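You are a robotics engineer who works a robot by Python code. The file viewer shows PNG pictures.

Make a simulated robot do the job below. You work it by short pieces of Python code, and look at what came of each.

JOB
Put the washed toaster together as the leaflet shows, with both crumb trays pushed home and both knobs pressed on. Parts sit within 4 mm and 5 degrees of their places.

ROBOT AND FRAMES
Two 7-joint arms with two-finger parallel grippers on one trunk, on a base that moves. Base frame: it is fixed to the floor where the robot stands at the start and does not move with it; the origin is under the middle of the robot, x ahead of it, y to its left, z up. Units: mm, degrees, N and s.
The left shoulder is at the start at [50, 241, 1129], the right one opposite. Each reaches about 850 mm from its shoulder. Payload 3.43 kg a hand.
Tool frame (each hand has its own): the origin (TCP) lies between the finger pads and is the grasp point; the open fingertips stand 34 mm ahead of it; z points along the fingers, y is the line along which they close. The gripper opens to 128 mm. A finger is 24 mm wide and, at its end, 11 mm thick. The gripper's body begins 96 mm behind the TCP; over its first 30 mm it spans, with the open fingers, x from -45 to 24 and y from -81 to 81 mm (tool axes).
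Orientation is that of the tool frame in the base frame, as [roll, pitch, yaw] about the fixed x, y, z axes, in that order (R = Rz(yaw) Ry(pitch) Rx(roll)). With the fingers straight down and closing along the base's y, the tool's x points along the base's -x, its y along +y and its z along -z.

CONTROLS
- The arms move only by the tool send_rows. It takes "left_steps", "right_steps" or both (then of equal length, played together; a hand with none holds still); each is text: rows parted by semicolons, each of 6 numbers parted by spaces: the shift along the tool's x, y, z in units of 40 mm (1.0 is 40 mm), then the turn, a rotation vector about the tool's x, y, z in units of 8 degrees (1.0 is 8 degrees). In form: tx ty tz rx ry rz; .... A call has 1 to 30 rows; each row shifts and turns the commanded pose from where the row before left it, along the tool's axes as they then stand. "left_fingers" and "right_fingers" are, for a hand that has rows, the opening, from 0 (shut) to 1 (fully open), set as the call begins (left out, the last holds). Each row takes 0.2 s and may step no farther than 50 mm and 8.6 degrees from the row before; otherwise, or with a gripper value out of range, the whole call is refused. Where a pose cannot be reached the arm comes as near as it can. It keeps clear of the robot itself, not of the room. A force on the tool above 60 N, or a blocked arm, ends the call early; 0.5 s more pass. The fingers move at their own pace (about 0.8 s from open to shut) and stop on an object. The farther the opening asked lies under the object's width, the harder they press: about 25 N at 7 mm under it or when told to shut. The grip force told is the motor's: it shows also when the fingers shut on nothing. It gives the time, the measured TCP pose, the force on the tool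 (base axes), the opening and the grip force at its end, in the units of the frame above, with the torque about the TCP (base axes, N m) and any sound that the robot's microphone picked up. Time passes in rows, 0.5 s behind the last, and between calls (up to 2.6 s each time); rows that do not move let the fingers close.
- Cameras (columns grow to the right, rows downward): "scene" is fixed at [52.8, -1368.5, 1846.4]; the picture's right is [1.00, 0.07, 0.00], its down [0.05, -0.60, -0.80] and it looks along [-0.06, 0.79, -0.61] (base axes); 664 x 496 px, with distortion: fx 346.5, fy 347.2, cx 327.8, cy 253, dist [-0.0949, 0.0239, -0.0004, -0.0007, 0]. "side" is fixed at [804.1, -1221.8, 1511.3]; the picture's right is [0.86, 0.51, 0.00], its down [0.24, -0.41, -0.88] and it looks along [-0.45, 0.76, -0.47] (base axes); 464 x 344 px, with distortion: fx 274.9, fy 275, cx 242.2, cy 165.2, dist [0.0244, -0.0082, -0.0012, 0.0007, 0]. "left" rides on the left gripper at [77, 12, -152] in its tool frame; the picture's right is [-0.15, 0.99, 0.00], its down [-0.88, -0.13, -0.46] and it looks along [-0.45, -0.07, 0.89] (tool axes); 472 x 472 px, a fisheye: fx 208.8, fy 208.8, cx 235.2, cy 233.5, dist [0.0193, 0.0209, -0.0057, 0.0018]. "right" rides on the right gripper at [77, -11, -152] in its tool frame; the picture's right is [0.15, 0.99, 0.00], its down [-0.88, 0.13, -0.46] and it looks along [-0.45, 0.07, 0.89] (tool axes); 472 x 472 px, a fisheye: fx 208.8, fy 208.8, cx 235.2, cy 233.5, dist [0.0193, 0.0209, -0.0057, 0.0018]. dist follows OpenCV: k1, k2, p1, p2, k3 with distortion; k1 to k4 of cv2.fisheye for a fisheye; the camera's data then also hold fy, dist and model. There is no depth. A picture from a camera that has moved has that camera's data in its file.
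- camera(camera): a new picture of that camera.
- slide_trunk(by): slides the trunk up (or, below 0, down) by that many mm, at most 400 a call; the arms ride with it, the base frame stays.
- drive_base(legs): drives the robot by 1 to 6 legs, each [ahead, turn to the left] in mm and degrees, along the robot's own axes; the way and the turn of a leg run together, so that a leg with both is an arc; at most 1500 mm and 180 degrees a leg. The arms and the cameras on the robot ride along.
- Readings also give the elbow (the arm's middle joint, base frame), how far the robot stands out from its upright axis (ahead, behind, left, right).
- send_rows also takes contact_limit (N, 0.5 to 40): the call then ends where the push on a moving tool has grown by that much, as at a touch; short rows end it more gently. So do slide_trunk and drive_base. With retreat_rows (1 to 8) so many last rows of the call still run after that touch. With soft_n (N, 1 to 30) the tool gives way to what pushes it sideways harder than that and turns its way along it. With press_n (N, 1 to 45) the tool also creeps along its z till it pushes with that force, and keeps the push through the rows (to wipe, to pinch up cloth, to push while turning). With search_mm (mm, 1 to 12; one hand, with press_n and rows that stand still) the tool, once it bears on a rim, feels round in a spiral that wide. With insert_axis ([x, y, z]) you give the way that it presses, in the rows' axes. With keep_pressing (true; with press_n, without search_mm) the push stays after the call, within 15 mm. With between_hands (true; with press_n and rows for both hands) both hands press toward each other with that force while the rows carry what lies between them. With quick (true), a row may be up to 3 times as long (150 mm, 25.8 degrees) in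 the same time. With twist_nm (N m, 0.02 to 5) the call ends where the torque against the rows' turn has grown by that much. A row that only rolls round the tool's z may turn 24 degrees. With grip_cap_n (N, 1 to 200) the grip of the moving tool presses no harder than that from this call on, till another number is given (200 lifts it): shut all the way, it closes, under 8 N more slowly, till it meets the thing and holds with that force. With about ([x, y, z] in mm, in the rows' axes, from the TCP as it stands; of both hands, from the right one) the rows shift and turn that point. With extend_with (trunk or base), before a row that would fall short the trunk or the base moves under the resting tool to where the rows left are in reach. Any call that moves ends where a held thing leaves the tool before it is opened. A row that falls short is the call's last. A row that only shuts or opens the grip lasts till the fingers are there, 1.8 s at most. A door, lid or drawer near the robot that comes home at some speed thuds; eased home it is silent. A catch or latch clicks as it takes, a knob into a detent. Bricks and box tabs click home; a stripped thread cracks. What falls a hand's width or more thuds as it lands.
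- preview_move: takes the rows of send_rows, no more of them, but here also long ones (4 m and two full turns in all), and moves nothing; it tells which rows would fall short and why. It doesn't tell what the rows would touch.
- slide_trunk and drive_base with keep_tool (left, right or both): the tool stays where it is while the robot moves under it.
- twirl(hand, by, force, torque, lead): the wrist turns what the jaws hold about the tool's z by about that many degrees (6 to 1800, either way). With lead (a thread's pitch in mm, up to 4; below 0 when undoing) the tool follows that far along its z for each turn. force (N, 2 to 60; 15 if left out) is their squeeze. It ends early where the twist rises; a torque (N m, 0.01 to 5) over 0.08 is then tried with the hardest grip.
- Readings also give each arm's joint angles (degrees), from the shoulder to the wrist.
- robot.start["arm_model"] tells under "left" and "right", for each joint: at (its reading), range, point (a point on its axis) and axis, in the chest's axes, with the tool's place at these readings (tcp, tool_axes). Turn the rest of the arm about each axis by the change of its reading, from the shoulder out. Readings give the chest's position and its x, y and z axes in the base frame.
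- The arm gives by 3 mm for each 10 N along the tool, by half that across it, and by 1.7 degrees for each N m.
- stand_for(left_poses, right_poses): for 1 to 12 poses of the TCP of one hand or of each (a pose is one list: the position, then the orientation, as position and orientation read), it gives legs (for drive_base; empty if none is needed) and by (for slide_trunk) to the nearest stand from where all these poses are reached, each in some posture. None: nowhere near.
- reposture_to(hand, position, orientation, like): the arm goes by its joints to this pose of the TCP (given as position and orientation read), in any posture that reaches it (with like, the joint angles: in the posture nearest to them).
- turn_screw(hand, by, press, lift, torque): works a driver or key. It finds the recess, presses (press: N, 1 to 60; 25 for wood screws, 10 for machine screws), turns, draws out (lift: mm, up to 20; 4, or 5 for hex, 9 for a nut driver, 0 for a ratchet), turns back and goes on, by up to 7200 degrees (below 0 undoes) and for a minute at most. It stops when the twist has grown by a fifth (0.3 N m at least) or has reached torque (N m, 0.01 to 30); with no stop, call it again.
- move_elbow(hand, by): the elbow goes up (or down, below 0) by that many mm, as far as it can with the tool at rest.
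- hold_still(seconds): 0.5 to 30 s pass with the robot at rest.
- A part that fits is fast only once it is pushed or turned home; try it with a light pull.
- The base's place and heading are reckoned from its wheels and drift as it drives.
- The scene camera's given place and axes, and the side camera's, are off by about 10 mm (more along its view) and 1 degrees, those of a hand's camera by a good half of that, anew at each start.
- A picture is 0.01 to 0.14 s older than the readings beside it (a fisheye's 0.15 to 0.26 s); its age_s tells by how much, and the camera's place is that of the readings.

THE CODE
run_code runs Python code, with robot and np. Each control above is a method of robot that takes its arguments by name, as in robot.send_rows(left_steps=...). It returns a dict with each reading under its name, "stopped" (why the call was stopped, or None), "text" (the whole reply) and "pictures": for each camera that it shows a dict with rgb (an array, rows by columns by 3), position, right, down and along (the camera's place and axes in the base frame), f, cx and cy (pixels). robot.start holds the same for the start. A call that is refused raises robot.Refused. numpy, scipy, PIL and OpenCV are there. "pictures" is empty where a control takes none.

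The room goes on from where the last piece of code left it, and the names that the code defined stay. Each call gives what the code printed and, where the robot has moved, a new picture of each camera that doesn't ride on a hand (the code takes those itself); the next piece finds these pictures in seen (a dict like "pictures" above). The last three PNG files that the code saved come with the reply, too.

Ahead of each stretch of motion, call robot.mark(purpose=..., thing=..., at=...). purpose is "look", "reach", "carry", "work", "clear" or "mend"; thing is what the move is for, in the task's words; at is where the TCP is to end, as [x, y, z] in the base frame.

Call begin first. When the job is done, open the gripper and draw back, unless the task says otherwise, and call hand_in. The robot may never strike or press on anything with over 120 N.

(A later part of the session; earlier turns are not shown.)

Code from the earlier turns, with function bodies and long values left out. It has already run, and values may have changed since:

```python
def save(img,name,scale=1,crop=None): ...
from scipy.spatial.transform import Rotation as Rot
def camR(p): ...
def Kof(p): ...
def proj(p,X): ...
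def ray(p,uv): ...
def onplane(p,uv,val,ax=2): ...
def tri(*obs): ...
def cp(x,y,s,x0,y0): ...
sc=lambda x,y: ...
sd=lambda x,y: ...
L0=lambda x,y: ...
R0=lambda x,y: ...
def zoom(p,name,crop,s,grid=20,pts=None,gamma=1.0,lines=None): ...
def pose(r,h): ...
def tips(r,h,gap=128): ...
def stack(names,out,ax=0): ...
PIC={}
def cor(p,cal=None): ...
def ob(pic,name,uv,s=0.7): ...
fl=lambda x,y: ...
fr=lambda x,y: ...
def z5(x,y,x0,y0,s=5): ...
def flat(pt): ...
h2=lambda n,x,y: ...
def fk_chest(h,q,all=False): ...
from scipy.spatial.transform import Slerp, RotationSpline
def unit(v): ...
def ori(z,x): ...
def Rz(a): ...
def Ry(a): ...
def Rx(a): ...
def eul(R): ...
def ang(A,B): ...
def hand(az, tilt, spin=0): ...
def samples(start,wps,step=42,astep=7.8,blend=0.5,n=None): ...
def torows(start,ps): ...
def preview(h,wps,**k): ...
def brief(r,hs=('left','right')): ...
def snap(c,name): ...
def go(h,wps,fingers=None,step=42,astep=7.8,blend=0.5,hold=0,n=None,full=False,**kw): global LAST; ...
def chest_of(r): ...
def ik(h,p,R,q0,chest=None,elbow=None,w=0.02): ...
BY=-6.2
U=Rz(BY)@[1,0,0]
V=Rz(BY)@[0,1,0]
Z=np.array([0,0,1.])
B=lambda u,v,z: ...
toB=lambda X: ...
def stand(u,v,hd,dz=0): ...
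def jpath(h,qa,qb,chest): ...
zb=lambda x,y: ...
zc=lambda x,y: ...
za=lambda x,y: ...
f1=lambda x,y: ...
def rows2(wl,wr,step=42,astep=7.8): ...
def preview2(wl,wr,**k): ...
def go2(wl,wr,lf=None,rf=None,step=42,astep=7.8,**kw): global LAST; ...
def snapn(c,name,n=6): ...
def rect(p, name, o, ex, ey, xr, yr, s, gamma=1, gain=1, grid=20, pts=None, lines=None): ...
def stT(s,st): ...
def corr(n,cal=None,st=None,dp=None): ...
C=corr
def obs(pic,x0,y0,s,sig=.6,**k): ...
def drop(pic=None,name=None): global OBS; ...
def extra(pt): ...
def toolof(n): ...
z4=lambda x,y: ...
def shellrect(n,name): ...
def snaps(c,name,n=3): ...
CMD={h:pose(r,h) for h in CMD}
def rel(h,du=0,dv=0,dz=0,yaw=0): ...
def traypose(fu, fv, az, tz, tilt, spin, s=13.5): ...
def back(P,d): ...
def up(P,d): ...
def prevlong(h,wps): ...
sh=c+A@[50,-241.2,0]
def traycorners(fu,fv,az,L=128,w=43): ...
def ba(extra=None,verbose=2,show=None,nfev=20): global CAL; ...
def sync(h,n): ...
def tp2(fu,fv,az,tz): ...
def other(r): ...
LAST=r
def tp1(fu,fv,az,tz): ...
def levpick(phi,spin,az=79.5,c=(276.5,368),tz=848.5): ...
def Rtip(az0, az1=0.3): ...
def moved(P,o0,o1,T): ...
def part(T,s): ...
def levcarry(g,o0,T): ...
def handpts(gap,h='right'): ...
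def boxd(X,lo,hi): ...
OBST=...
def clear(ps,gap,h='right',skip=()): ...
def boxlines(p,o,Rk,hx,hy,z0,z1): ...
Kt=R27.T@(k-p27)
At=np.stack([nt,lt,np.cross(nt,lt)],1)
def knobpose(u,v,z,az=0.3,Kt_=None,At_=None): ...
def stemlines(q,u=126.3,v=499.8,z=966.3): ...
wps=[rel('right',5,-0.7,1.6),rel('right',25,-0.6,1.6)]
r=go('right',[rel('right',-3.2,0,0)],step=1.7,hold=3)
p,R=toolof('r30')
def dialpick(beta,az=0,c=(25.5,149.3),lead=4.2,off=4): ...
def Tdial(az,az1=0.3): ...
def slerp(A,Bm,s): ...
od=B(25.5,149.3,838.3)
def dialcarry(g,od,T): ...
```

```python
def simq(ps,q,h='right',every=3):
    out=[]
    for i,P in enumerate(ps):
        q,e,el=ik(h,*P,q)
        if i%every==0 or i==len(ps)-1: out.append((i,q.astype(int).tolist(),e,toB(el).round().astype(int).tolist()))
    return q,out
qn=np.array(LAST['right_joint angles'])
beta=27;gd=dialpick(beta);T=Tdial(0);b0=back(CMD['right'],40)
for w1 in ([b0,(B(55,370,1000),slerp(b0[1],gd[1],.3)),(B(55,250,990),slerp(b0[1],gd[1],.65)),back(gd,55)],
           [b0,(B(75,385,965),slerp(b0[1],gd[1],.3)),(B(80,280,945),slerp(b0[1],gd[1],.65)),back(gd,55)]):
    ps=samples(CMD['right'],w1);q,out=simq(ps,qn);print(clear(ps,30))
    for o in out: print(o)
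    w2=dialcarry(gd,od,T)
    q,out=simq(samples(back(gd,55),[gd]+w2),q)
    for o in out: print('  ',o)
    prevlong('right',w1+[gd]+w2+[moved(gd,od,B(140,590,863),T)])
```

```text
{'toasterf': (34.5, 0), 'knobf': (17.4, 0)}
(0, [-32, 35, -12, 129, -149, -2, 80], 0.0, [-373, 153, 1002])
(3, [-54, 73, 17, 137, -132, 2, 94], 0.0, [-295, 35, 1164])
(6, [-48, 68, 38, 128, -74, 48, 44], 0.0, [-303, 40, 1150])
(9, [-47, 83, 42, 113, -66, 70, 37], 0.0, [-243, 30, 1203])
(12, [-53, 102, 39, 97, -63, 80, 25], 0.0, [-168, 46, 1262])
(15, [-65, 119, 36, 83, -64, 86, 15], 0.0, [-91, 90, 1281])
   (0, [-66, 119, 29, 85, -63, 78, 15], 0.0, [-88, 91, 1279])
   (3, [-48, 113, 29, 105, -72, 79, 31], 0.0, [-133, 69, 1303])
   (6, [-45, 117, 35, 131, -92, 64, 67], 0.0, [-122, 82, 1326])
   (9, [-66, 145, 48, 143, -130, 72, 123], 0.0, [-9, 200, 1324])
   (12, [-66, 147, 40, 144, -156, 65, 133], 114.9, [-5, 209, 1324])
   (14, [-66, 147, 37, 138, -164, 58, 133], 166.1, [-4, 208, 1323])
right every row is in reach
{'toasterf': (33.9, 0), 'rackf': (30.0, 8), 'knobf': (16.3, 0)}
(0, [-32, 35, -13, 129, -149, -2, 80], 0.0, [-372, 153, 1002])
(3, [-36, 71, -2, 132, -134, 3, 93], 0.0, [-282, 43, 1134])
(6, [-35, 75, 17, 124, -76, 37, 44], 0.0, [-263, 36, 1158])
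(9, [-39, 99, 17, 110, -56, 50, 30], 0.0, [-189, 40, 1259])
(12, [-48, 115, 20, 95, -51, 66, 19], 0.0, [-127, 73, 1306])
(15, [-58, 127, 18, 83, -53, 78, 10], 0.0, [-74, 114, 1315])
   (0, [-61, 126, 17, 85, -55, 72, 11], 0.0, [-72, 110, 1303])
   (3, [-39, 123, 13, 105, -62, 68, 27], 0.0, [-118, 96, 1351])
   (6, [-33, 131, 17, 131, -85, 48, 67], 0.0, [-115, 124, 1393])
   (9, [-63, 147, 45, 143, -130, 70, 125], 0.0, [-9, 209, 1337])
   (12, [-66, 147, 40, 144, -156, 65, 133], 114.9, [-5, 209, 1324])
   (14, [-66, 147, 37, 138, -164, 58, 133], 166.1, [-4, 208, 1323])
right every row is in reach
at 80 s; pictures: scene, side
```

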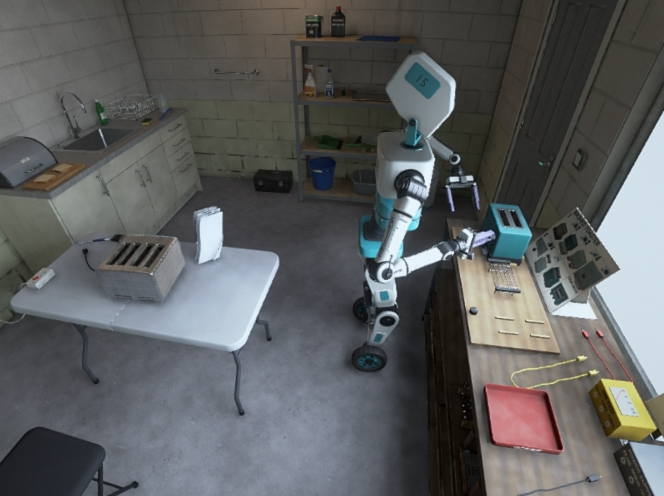

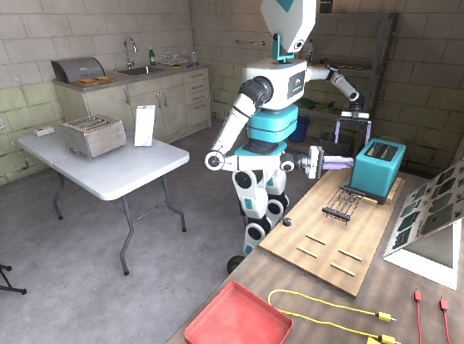

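```python
cA=chest_of(LAST)
def fkw(q,h='right'):
    P,Q=fk_chest(h,q);return cA[0]+cA[1]@P,cA[1]@Q
qa,_,_=ik('right',*b0,qn)
for seed in([45,70,-55,86,-95,100,25],[70,70,-90,86,-85,100,20],[25,68,-35,86,-95,105,25]):
    qb,e,el=ik('right',*back(gd,55),np.array(seed,float));print(qb,e,toB(el).round())
    ps=[fkw(qa+(qb-qa)*s) for s in np.linspace(0,1,17)[1:]]
    print([toB(p).round().astype(int).tolist() for p,R in ps[::2]],clear(ps,30))
    q,out=simq(ps,qa,every=5);print(out)
    q,out=simq(samples(back(gd,55),[gd]+w2),q);print(out)
```

```text
[ 52.  67. -55.  83. -95. 113.  20.] 0.0 [-125.   74. 1154.]
[[72, 473, 936], [88, 480, 875], [98, 464, 824], [105, 424, 791], [107, 366, 780], [104, 298, 795], [93, 231, 834], [72, 173, 892]] {'toasterf': (4.9, 3), 'rackf': (0.0, 8), 'tabRf': (0.0, 3), 'knobf': (4.4, 0), 'flangef': (1.4, 3), 'boardf': (0.0, 2), 'toasterb': (42.7, 6), 'rackb': (0.0, 8), 'boardb': (0.0, 2)}
[(0, [-28, 36, -16, 126, -150, 3, 79], 0.0, [-350, 149, 997]), (5, [5, 53, -39, 112, -131, 34, 65], 0.0, [-211, 105, 1034]), (10, [28, 58, -46, 97, -110, 74, 39], 0.0, [-148, 94, 1082]), (15, [48, 66, -49, 83, -97, 115, 20], 0.0, [-127, 76, 1145])]
[(0, [43, 67, -50, 85, -97, 109, 20], 0.0, [-139, 70, 1140]), (3, [45, 72, -45, 105, -93, 107, 35], 0.0, [-153, 58, 1164]), (6, [46, 67, -44, 131, -107, 100, 61], 0.0, [-134, 72, 1146]), (9, [45, 43, -64, 143, -148, 109, 83], 0.0, [-74, 158, 1069]), (12, [74, 12, -120, 128, -164, 111, 128], 0.0, [25, 323, 1138]), (14, [77, -2, -133, 111, -164, 106, 140], 0.0, [23, 397, 1147])]
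[ 75.  70. -87.  83. -85. 104.  20.] 0.0 [-117.   70. 1198.]
[[70, 485, 941], [79, 515, 886], [83, 513, 835], [88, 475, 796], [94, 409, 780], [98, 327, 793], [91, 245, 833], [72, 175, 892]] {'toasterf': (20.4, 3), 'rackf': (0.0, 10), 'tabRf': (2.1, 2), 'knobf': (7.3, 0), 'flangef': (17.1, 3), 'boardf': (0.0, 3), 'toasterb': (32.3, 8), 'rackb': (0.0, 9), 'knobb': (36.7, 5), 'boardb': (0.0, 2)}
[(0, [-26, 36, -18, 126, -150, 3, 79], 0.0, [-345, 150, 994]), (5, [12, 51, -47, 112, -127, 33, 61], 0.0, [-189, 115, 1029]), (10, [34, 56, -54, 97, -109, 75, 37], 0.0, [-131, 102, 1083]), (15, [50, 66, -52, 83, -96, 114, 20], 0.0, [-127, 74, 1150])]
[(0, [45, 68, -53, 85, -96, 108, 20], 0.0, [-139, 69, 1145]), (3, [47, 73, -47, 105, -92, 106, 35], 0.0, [-153, 57, 1169]), (6, [48, 67, -47, 131, -106, 98, 62], 0.0, [-133, 71, 1151]), (9, [47, 44, -65, 143, -147, 108, 84], 0.0, [-71, 156, 1075]), (12, [74, 12, -120, 128, -164, 111, 128], 0.0, [25, 323, 1138]), (14, [77, -2, -133, 111, -164, 106, 140], 0.0, [23, 397, 1147])]
[ 49.  66. -50.  83. -97. 115.  20.] 0.0 [-125.   76. 1146.]
[[73, 472, 935], [90, 475, 874], [101, 456, 823], [108, 415, 791], [110, 358, 781], [106, 292, 796], [94, 228, 836], [73, 172, 894]] {'toasterf': (2.2, 3), 'rackf': (0.0, 7), 'tabRf': (0.0, 3), 'knobf': (3.8, 0), 'flangef': (0.0, 3), 'boardf': (0.0, 2), 'rackb': (0.0, 8), 'boardb': (0.0, 2)}
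[(0, [-28, 36, -15, 126, -150, 3, 79], 0.0, [-351, 149, 997]), (5, [4, 53, -37, 112, -132, 35, 65], 0.0, [-214, 103, 1033]), (10, [27, 58, -44, 97, -111, 75, 40], 0.0, [-151, 93, 1079]), (15, [49, 66, -50, 83, -97, 115, 20], 0.0, [-127, 75, 1147])]
[(0, [43, 68, -51, 85, -97, 109, 20], 0.0, [-139, 70, 1142]), (3, [46, 73, -46, 105, -93, 106, 35], 0.0, [-153, 58, 1166]), (6, [47, 67, -46, 131, -106, 99, 61], 0.0, [-133, 71, 1149]), (9, [46, 44, -65, 143, -147, 109, 84], 0.0, [-73, 157, 1072]), (12, [74, 12, -120, 128, -164, 111, 128], 0.0, [25, 323, 1138]), (14, [77, -2, -133, 111, -164, 106, 140], 0.0, [23, 397, 1147])]
at 80 s; pictures: none, as the robot has not moved
```

```python
hovd=back(gd,55)
wa=b0[0]-236*b0[1][:,2];wb=hovd[0]-236*hovd[1][:,2]
def wristpath(ez,eg,eu,n=8):
    out=[]
    for s in np.linspace(0,1,n+1)[1:]:
        a,b_=toB(wa),toB(wb)
        w=B(a[0]+(b_[0]-a[0])*s**eu,a[1]+(b_[1]-a[1])*(1-(1-s)**1.6),a[2]+(b_[2]-a[2])*(1-(1-s)**ez))
        R=slerp(b0[1],hovd[1],s**eg);out.append((w+236*R[:,2],R))
    return out
for ez,eg,eu in[(1.6,1.3,1),(1.6,1.6,1),(2,1.3,1),(2,1.3,1.3),(1.3,1.6,1.3),(2.4,1.1,1.2)]:
    w=wristpath(ez,eg,eu);ps=samples(b0,w)
    q,out=simq(ps,qa,every=4);L=sum(np.linalg.norm(a[0]-b[0]) for a,b in zip([b0]+ps,ps))
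    print((ez,eg,eu),len(ps),round(L),clear(ps,30));print('    ',[o[1][:3] for o in out],[toB(p).round().astype(int).tolist() for p,R in w])
```

```text
(1.6, 1.3, 1) 15 351 {'toasterf': (11.2, 1), 'rackf': (0.1, 6), 'knobf': (12.9, 0), 'boardf': (29.2, 10)}
     [[-29, 45, -9], [-12, 74, -13], [11, 73, -21], [33, 66, -33], [49, 66, -50]] [[86, 441, 973], [102, 423, 966], [108, 401, 951], [104, 370, 933], [93, 329, 918], [78, 277, 909], [65, 215, 912], [59, 149, 927]]
(1.6, 1.6, 1) 16 375 {'toasterf': (8.9, 1), 'rackf': (0.0, 8), 'knobf': (13.4, 0), 'boardf': (33.6, 11)}
     [[-29, 42, -8], [-10, 74, -12], [12, 73, -21], [31, 67, -32], [49, 66, -50]] [[92, 435, 986], [115, 416, 988], [128, 398, 977], [129, 375, 958], [119, 341, 936], [99, 292, 918], [76, 226, 913], [59, 149, 927]]
(2, 1.3, 1) 15 351 {'toasterf': (11.2, 1), 'rackf': (5.7, 6), 'knobf': (13.8, 0), 'boardf': (35.9, 10)}
     [[-29, 45, -8], [-13, 76, -10], [11, 74, -20], [33, 66, -32], [49, 66, -50]] [[86, 441, 981], [102, 423, 978], [108, 401, 965], [104, 370, 947], [93, 329, 930], [78, 277, 917], [65, 215, 916], [59, 149, 927]]
(2, 1.3, 1.3) 15 334 {'toasterf': (27.9, 1), 'rackf': (25.7, 5), 'knobf': (26.1, 0), 'boardf': (35.9, 10)}
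     [[-33, 44, -7], [-35, 102, -5], [-44, 147, -18], [-53, 147, -23], [-65, 147, -27]] [[69, 441, 981], [77, 423, 978], [79, 401, 965], [76, 370, 947], [69, 329, 930], [60, 277, 917], [55, 215, 916], [59, 149, 927]]
(1.3, 1.6, 1.3) 16 351 {'toasterf': (26.0, 1), 'rackf': (1.2, 6), 'knobf': (24.8, 0), 'boardf': (26.3, 10)}
     [[-33, 45, -7], [109, 86, -147], [99, 77, -147], [103, 75, -124], [104, 66, -128]] [[75, 435, 980], [90, 416, 978], [100, 398, 965], [101, 375, 945], [94, 341, 923], [80, 292, 908], [65, 226, 907], [59, 149, 927]]
(2.4, 1.1, 1.2) 15 326 {'toasterf': (29.8, 1), 'rackf': (33.6, 5), 'knobf': (21.5, 0), 'boardf': (37.3, 10)}
     [[-32, 42, -9], [-31, 81, 0], [-3, 78, -10], [28, 67, -27], [49, 66, -50]] [[67, 446, 974], [70, 427, 968], [69, 400, 956], [64, 363, 940], [57, 318, 926], [52, 265, 918], [51, 207, 917], [59, 149, 927]]
at 80 s; pictures: none, as the robot has not moved
```

```python
b1=back(CMD['right'],38)
for par in[(2.4,1.25,1.1),(2.6,1.3,1.05),(2.4,1.1,1.1)]:
    w=wristpath(*par);ps=samples(CMD['right'],[back(CMD['right'],22)]+w,blend=.5)
    q,out=simq(ps,qn,every=4);print(par,len(ps),clear(ps[1:],30),[o[1][:3] for o in out])
    prevlong('right',ps+[gd]+w2+[moved(gd,od,B(140,590,863),T)])
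```

```text
(2.4, 1.25, 1.1) 16 {'toasterf': (18.7, 0), 'rackf': (18.7, 6), 'knobf': (20.1, 0), 'boardf': (38.5, 11)} [[-30, 37, -11], [-23, 79, -5], [0, 77, -13], [26, 68, -27], [49, 66, -50]]
right every row is in reach
(2.6, 1.3, 1.05) 16 {'toasterf': (14.9, 1), 'rackf': (16.2, 7), 'knobf': (18.2, 0), 'boardf': (39.5, 11)} [[-29, 37, -11], [-21, 77, -3], [3, 76, -13], [27, 68, -28], [49, 66, -50]]
right every row is in reach
(2.4, 1.1, 1.1) 16 {'toasterf': (22.6, 1), 'rackf': (25.6, 5), 'knobf': (15.7, 0), 'boardf': (37.2, 10)} [[-29, 36, -12], [-14, 84, -20], [-2, 81, -14], [25, 70, -27], [49, 66, -50]]
right every row is in reach
at 80 s; pictures: scene, side
```

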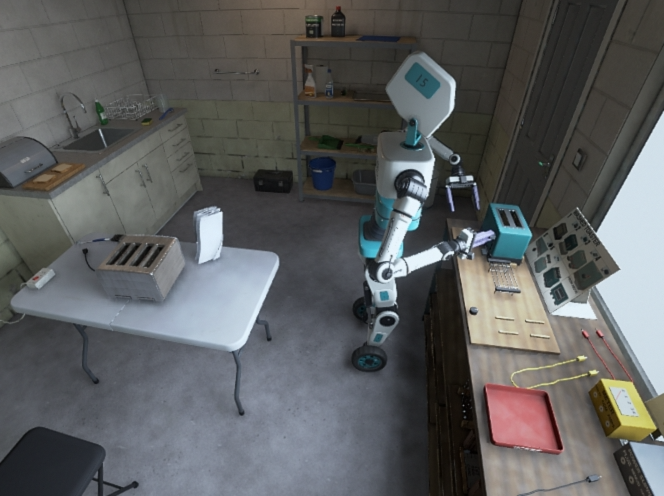

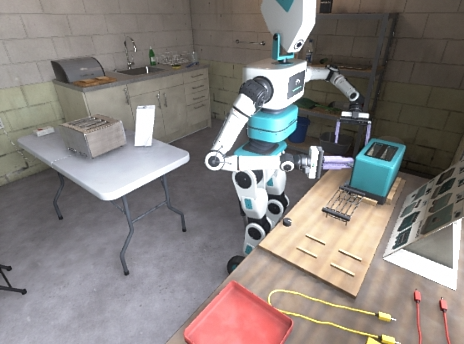

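```python
robot.mark(purpose='clear',thing='lever knob',at=b0[0].round().tolist())
r=go('right',[CMD['right']],fingers=48/128,hold=2)
w=wristpath(2.4,1.12,1.1);wps=[back(CMD['right'],26)]+w
ps=samples(CMD['right'],wps);print(len(ps),clear(ps[1:],48))
pv=robot.preview_move(right_steps=torows(CMD['right'],ps+[gd]+w2+[moved(gd,od,B(140,590,863),T)]))['text'];print(pv)
assert 'every row' in pv
robot.mark(purpose='reach',thing='dial knob',at=gd[0].round().tolist())
r=go('right',wps,hold=2)
snaps('right','r31',8);snaps('left','l31',8)
print(toB(toolof('r31')[0]),eul(toolof('r31')[1]),toB(CMD['right'][0]))
zoom(PIC['r31'],'a.png',(140,130,340,300),5,20,gamma=.7)
rect(C('r31'),'b.png',B(0,0,852.5),V,U,(175,125),(0,50),16,gamma=.6,grid=5)
zoom(PIC['l31'],'c.png',(200,170,300,290),8,10,gamma=.6)
```

```text
t 80.8 stopped: None []
right [648.3, -132.0, 969.1] [-89.8, 0.2, -61.0] F [0.3, 1.2, -1.0] T [-0.02, -0.02, 0.01] gap 48.3 0.1 q [-24.5, 28.5, -15.6, 126.1, -150.3, 2.8, 78.4] elbow [177.1, -383.0, 971.1]
   off cmd [-0.6  0.8  2.5] 0.22
16 {'toasterf': (19.9, 1), 'rackf': (23.6, 5), 'knobf': (21.4, 0), 'boardf': (34.2, 10)}
every row is in reach
t 84.6 stopped: None []
right [576.9, -461.3, 931.7] [-179.8, 27.2, -6.1] F [0.0, -0.2, 0.9] T [0.01, 0.01, 0.02] gap 48.3 0.1 q [48.4, 65.5, -49.0, 83.3, -97.1, 115.9, 20.2] elbow [386.9, -515.9, 1144.6]
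   off cmd [-2.1  1.7  4.5] 0.27
[ 58.81552513 150.58818968 931.08834348] [-179.99480059   27.14360058   -6.07551378] [ 59.21307619 149.3        927.24746665]
at 85 s; pictures: scene, side, a.png, b.png, c.png
```

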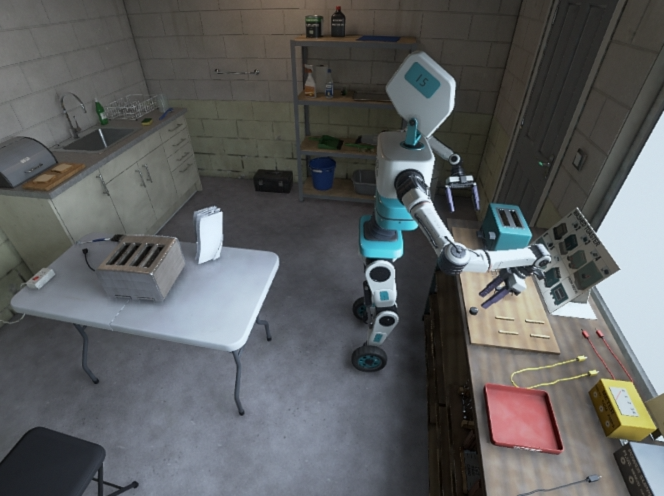

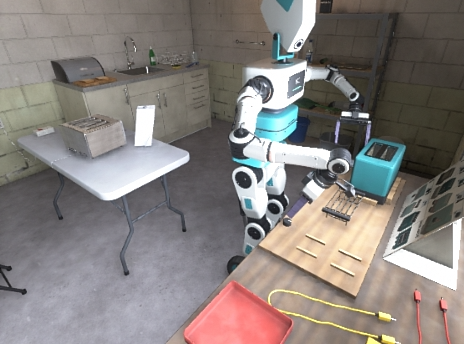

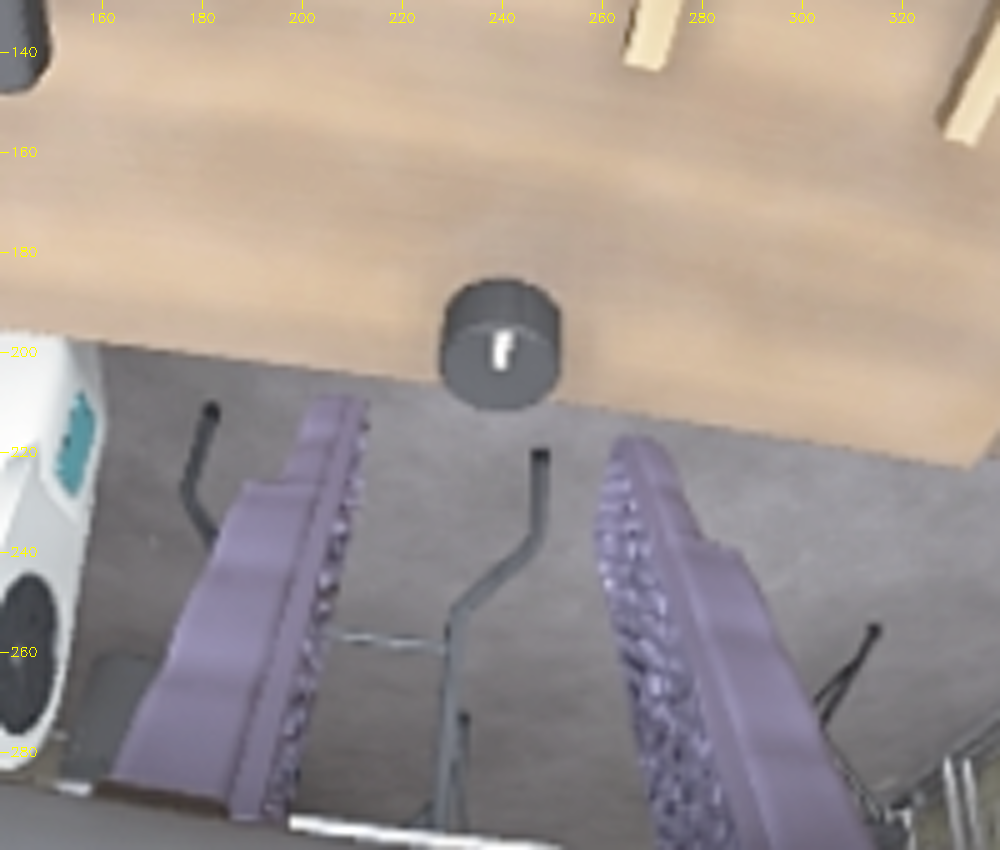

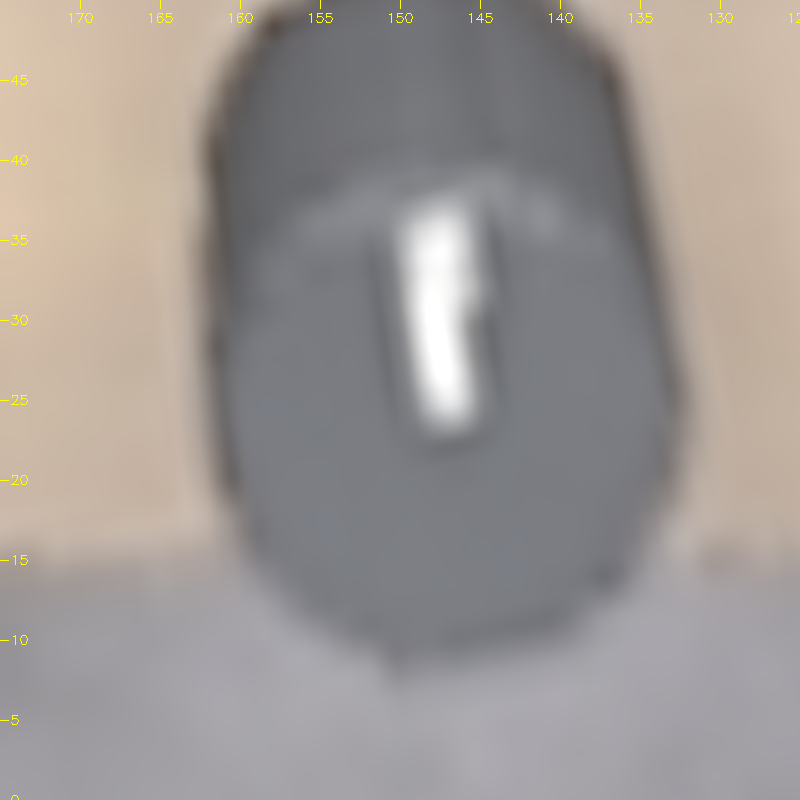

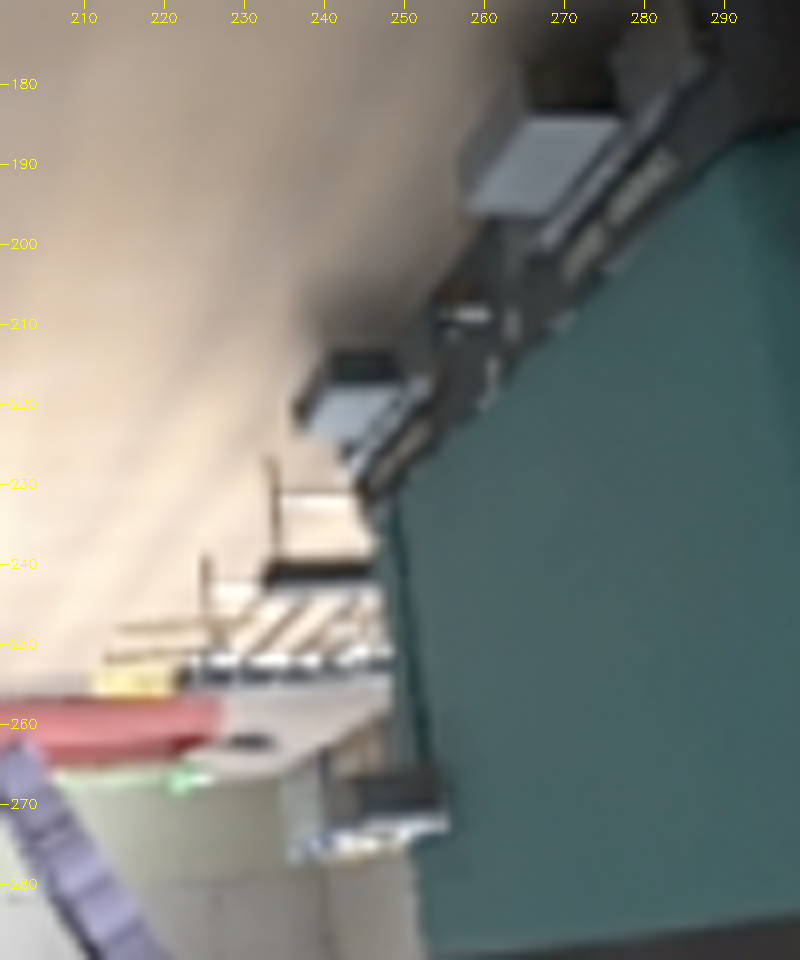

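```python
def sync2(h,n):
    p,R=toolof(n);p2,R2=pose(LAST,h);CMD[h]=((p+p2)/2,slerp(R,R2,.5))
sync2('right','r31')
gd=dialpick(27,az=3.5,c=(24.5,147.6),lead=4.4)
r=go('right',[back(gd,14),gd],step=14,blend=.3,hold=1)
snaps('right','r32',8)
print(toB(toolof('r32')[0]),eul(toolof('r32')[1]),toB(CMD['right'][0]))
p,R=toolof('r32');print('lead corner',toB(p+R@[12,0,34]))
zoom(PIC['r32'],'a.png',(195,180,285,255),10,10,gamma=.7)
rect(C('r32'),'b.png',B(0,0,853.2),V,U,(175,120),(0,65),14,gamma=.8,grid=5)
```

```text
t 86.0 stopped: None []
right [554.6, -462.5, 878.3] [179.5, 26.8, -2.9] F [-0.1, -0.9, -0.3] T [0.01, 0.0, 0.02] gap 48.3 0.1 q [46.2, 68.8, -58.3, 86.8, -96.3, 105.1, 18.3] elbow [371.9, -524.9, 1150.1]
   off cmd [ 1.6 -1.2 -0.1] 0.49
[ 32.94304773 147.8035053  877.90626224] [179.5589034   26.82457616  -2.85745228] [ 33.22729013 148.13378393 878.44210782]
lead corner [ 28.33250248 147.27203216 842.15069752]
at 86 s; pictures: scene, side, a.png, b.png
```

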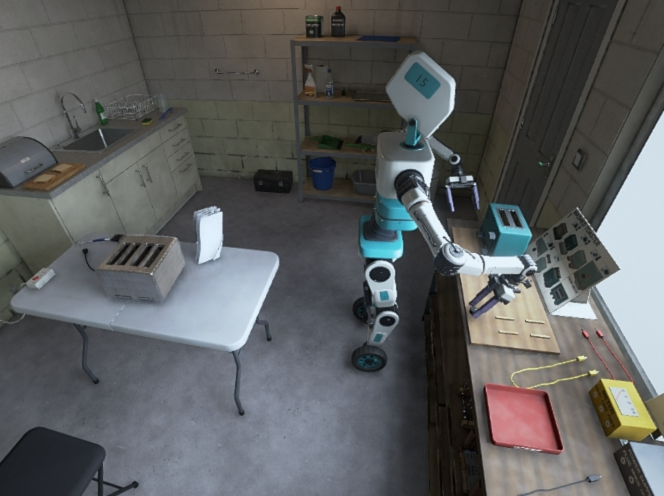

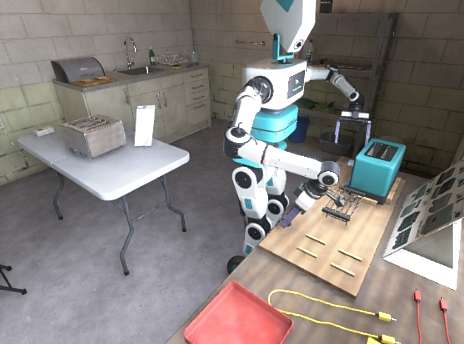

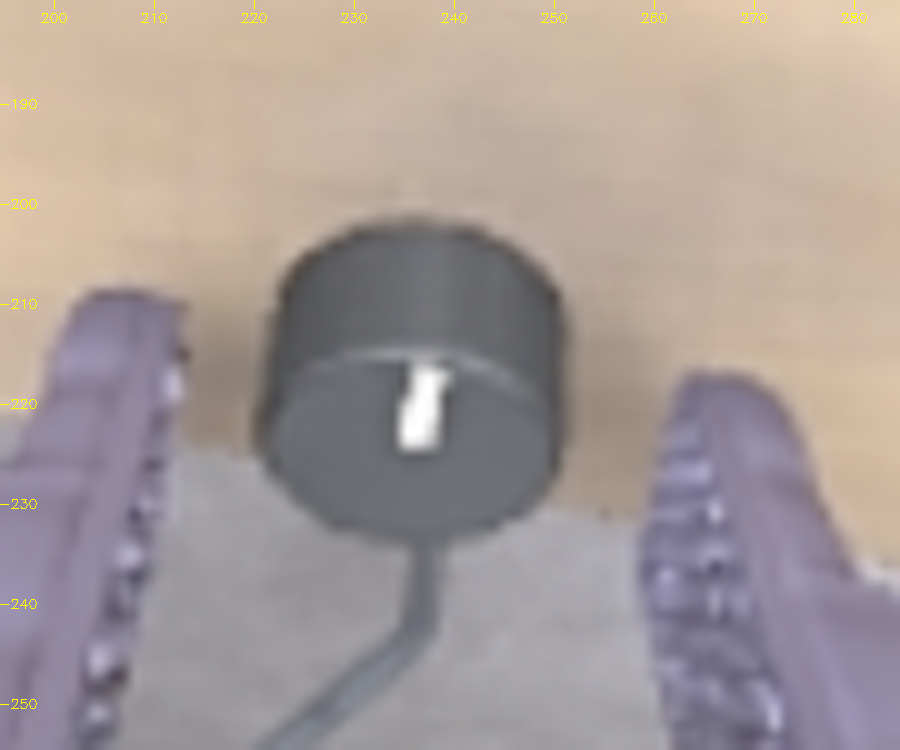

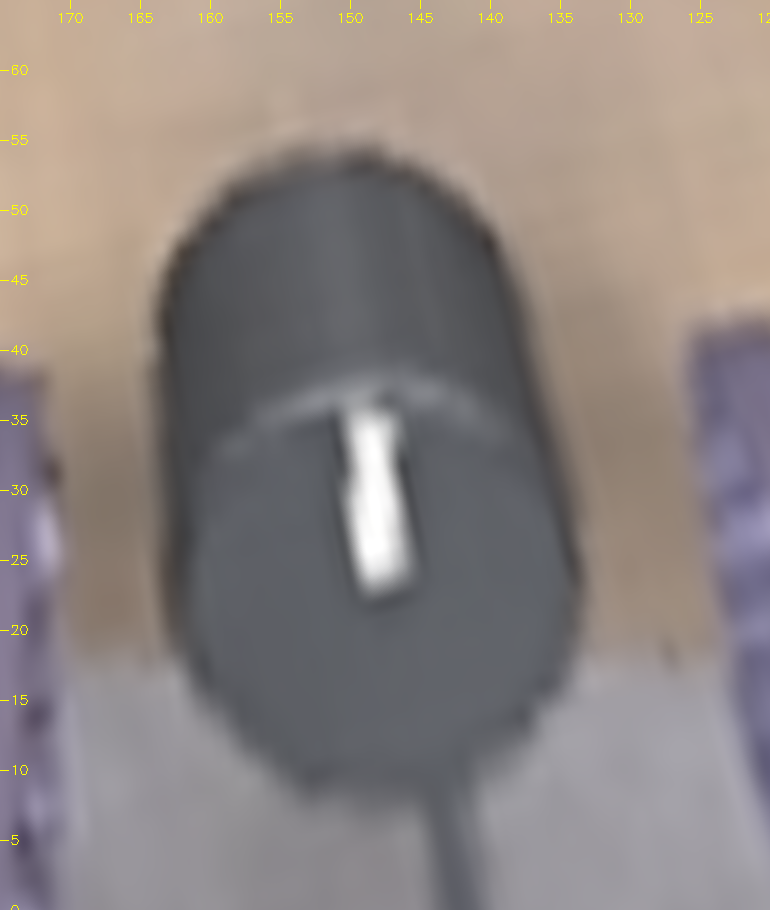

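```python
r=go('right',[CMD['right']],fingers=0.0)
snaps('right','r33',8)
p33,R33=toolof('r33');print(toB(p33),eul(R33))
def cyl(q,o,n,r,L,N=48):
    n=unit(n);a=unit(np.cross(n,[0.3,1,0.1]));b=np.cross(n,a);t=np.linspace(0,2*np.pi,N)
    return [proj(q,o+n*l+r*(np.cos(t)[:,None]*a+np.sin(t)[:,None]*b)) for l in(0,L)]
od=B(25.3,147.8,838.2);ym=R33[:,1];od=od-ym*((od+Z*10-p33)@ym)
zoom(PIC['r33'],'a1.png',(205,190,270,245),11,10,gamma=.7)
zoom(PIC['r33'],'a2.png',(205,190,270,245),11,10,gamma=.7,lines=cyl(C('r33'),od,Z,15,17))
stack(['a1.png','a2.png'],'a.png',1)
rect(C('r33'),'b.png',B(0,0,855.2),V,U,(175,120),(0,65),14,gamma=.8,grid=5)
```

```text
t 87.3 stopped: None []
right [554.5, -462.5, 878.4] [179.5, 26.8, -2.9] F [0.1, 0.5, -0.6] T [0.01, 0.01, -0.01] gap 29.8 25.1 q [46.2, 68.9, -58.3, 86.9, -96.3, 105.1, 18.3] elbow [371.9, -524.9, 1150.1]
   off cmd [ 1.5 -1.2 -0. ] 0.49
[ 32.88243281 147.77372925 878.05219805] [179.57691369  26.80345507  -2.87036065]
at 87 s; pictures: scene, side, a.png, b.png
```

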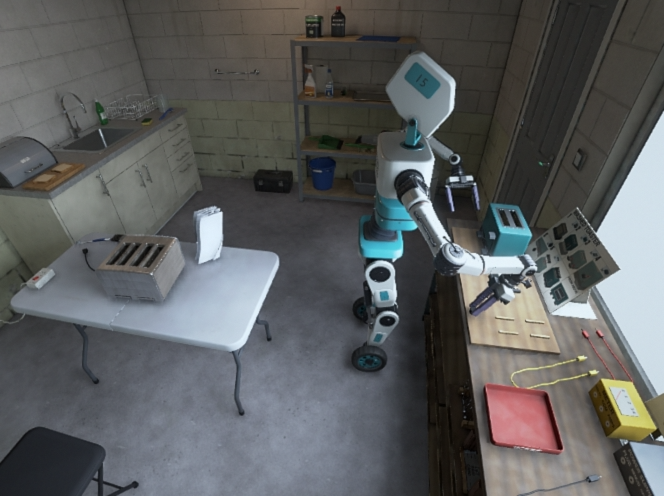

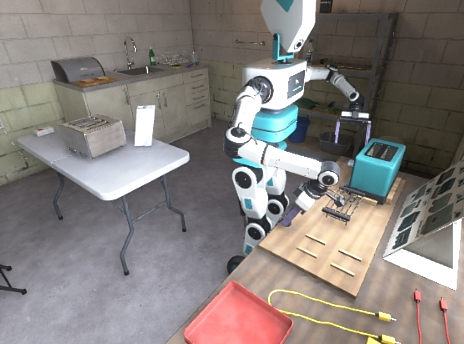

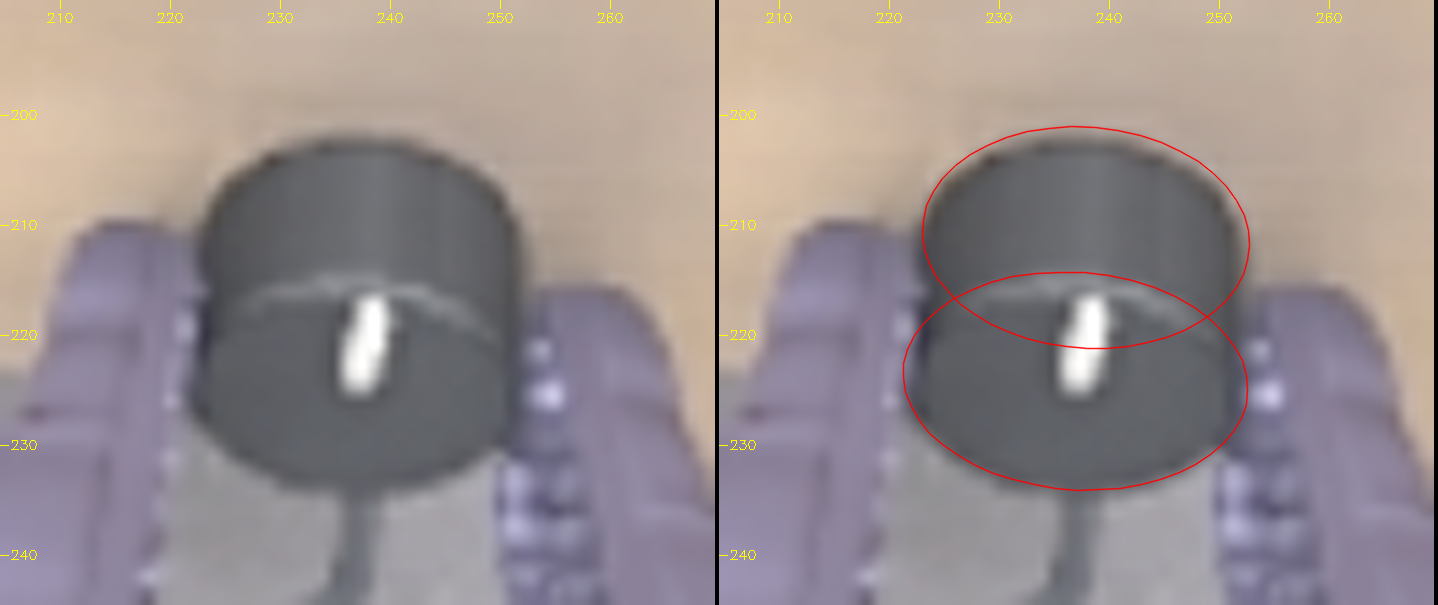

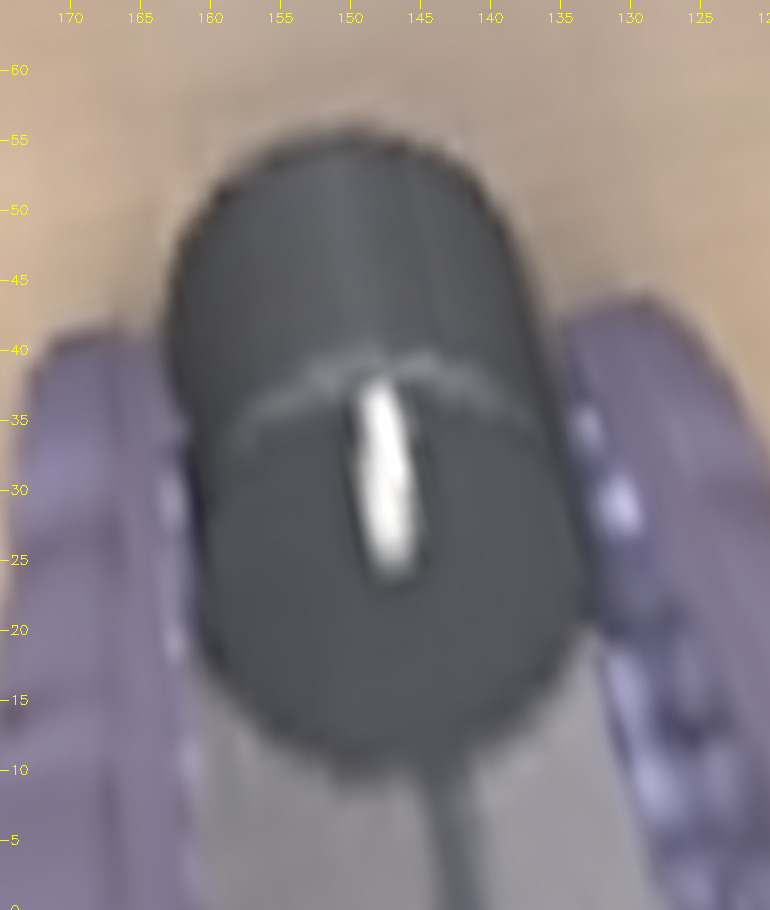

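```python
print(od, toB(od), p33, CMD['right'])
```

```text
[ 545.08213466 -461.48465864  838.20453814] [ 25.34227937 147.11275903 838.20453814] [ 552.64956983 -461.64188618  878.05219805] (array([ 553.03129573, -461.32118183,  878.44210782]), array([[ 0.8900174 , -0.04710645, -0.45348651],
       [-0.04197215, -0.99888987,  0.02138588],
       [-0.4539905 , -0.        , -0.89100652]]))
at 87 s; pictures: none, as the robot has not moved
```

```python
print(OBST if len(str(OBST))<2500 else list(OBST))
od=B(24.9,147.3,838.2)
dial_t=R33.T@(od-p33); print('dial in tool',dial_t)
g=CMD['right']; T=Tdial(3.3,0.3)
odc=g[0]+g[1]@dial_t
wps=dialcarry(g,odc,T)
for w in wps: print(np.round(toB(w[0]),1), np.round(Rot.from_matrix(w[1]).as_euler('xyz',degrees=True),1))
preview('right',wps[:-1])
ps=samples(g,wps[:-1]); print(clear(ps,30))
```

```text
{'toaster': ((133, 463, 838), (279, 717, 1016)), 'rack': ((112, 236, 838), (214, 432, 891)), 'tabR': ((110, 494, 850), (133, 538, 868)), 'tabL': ((110, 642, 850), (133, 686, 868)), 'knob': ((112, 481, 958), (137, 519, 976)), 'flange': ((129.5, 468, 850), (133, 562.5, 867)), 'flange2': ((129.5, 617.5, 850), (133, 712, 867))}
dial in tool [10.83328587 -0.27997893 39.17528393]
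[ 33.2 148.1 918.4] [180.   27.   -2.7]
[ 55.4 229.8 975.4] [179.5   9.   -3.3]
[ 47.6 379.4 978.9] [179.2 -18.   -4. ]
[ 34.6 519.4 935. ] [179.2 -45.   -4.7]
[ 45.2 589.5 883.1] [179.6 -63.   -5.5]
[ 74.2 589.5 871.1] [179.6 -63.   -5.5]
13 rows: every row is in reach
{'tabRf': (40.1, 12), 'tabLf': (40.6, 12), 'boardf': (18.6, 12)}
at 87 s; pictures: scene, side
```

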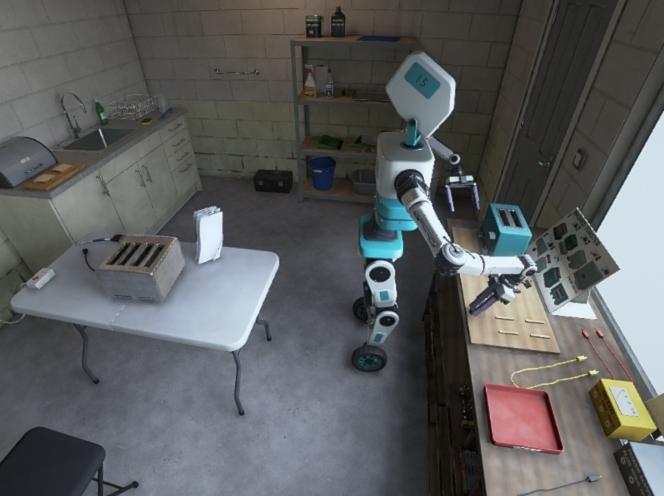

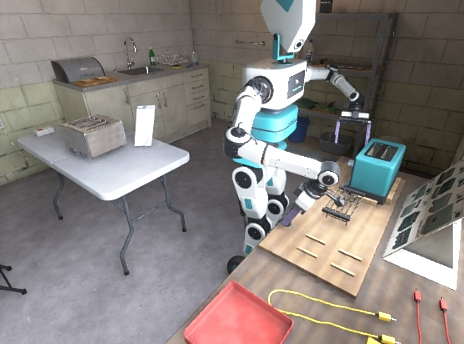

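```python
snaps('left','l40',3)
zoom(PIC['l40'],'a.png',(140,140,340,340),5,0)
snaps('right','r40',3)
zoom(PIC['r40'],'b.png',(136,136,336,336),5,0)
```

```text
at 87 s; pictures: a.png, b.png
```

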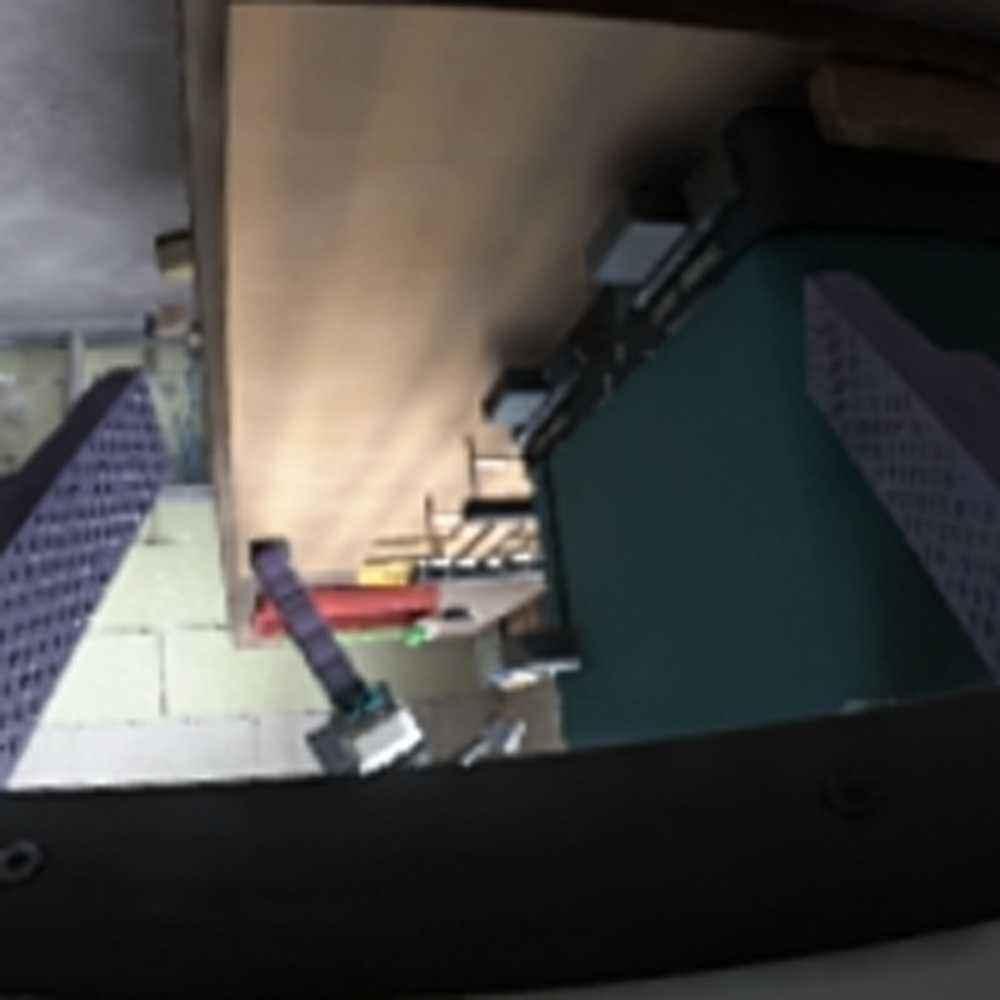

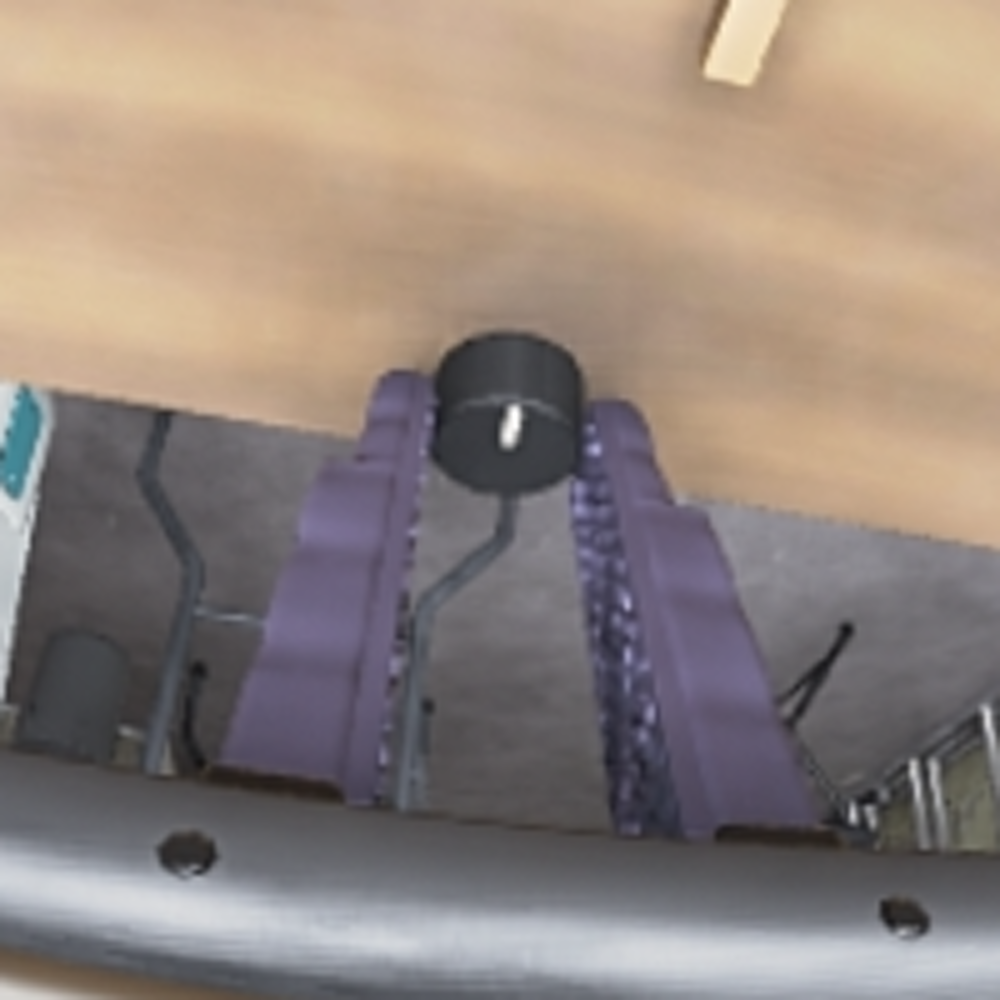

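```python
wps=dialcarry(g,odc,T)[:-2]+[moved(g,odc,B(80,590,873),T),moved(g,odc,B(103,590,864),T)]
ps=samples(g,wps); print(len(ps),clear(ps,30))
robot.mark(purpose='carry',thing='dial knob',at=[float(x) for x in wps[-1][0]])
r=go('right',wps,hold=2,step=36)
other(r)
snaps('right','r41',3);snaps('left','l41',3)
zoom(PIC['r41'],'a.png',(156,126,316,286),6,10,gamma=.6)
zoom(PIC['l41'],'b.png',(196,160,296,260),9,10,gamma=.6)
print(toB(toolof('r41')[0]),toB(pose(r,'right')[0]),toB(CMD['right'][0]))
```

```text
14 {'toasterf': (33.9, 13), 'tabRf': (27.9, 13), 'tabLf': (28.6, 13), 'flangef': (30.5, 13), 'flange2f': (30.8, 13), 'boardf': (7.6, 13)}
t 91.2 stopped: None []
right [631.6, -25.8, 867.3] [179.1, -63.2, -5.0] F [1.1, -0.1, 0.7] T [0.01, 0.0, -0.01] gap 29.8 25.1 q [77.1, -4.4, -134.5, 110.6, -162.3, 107.0, 142.5] elbow [565.0, -202.3, 1147.5]
   off cmd [ 1.1 -0.1 -4.8] 0.31
['t: 91.2'] {'left_mean force': [0.03, -0.06, 0.14], 'right_mean force': [0.13, -0.14, -0.22]}
[ 66.46493678 588.55463841 868.06387932] [ 64.30043618 589.59295612 867.3       ] [ 63.17822076 589.53989942 872.1336061 ]
at 91 s; pictures: scene, side, a.png, b.png
```

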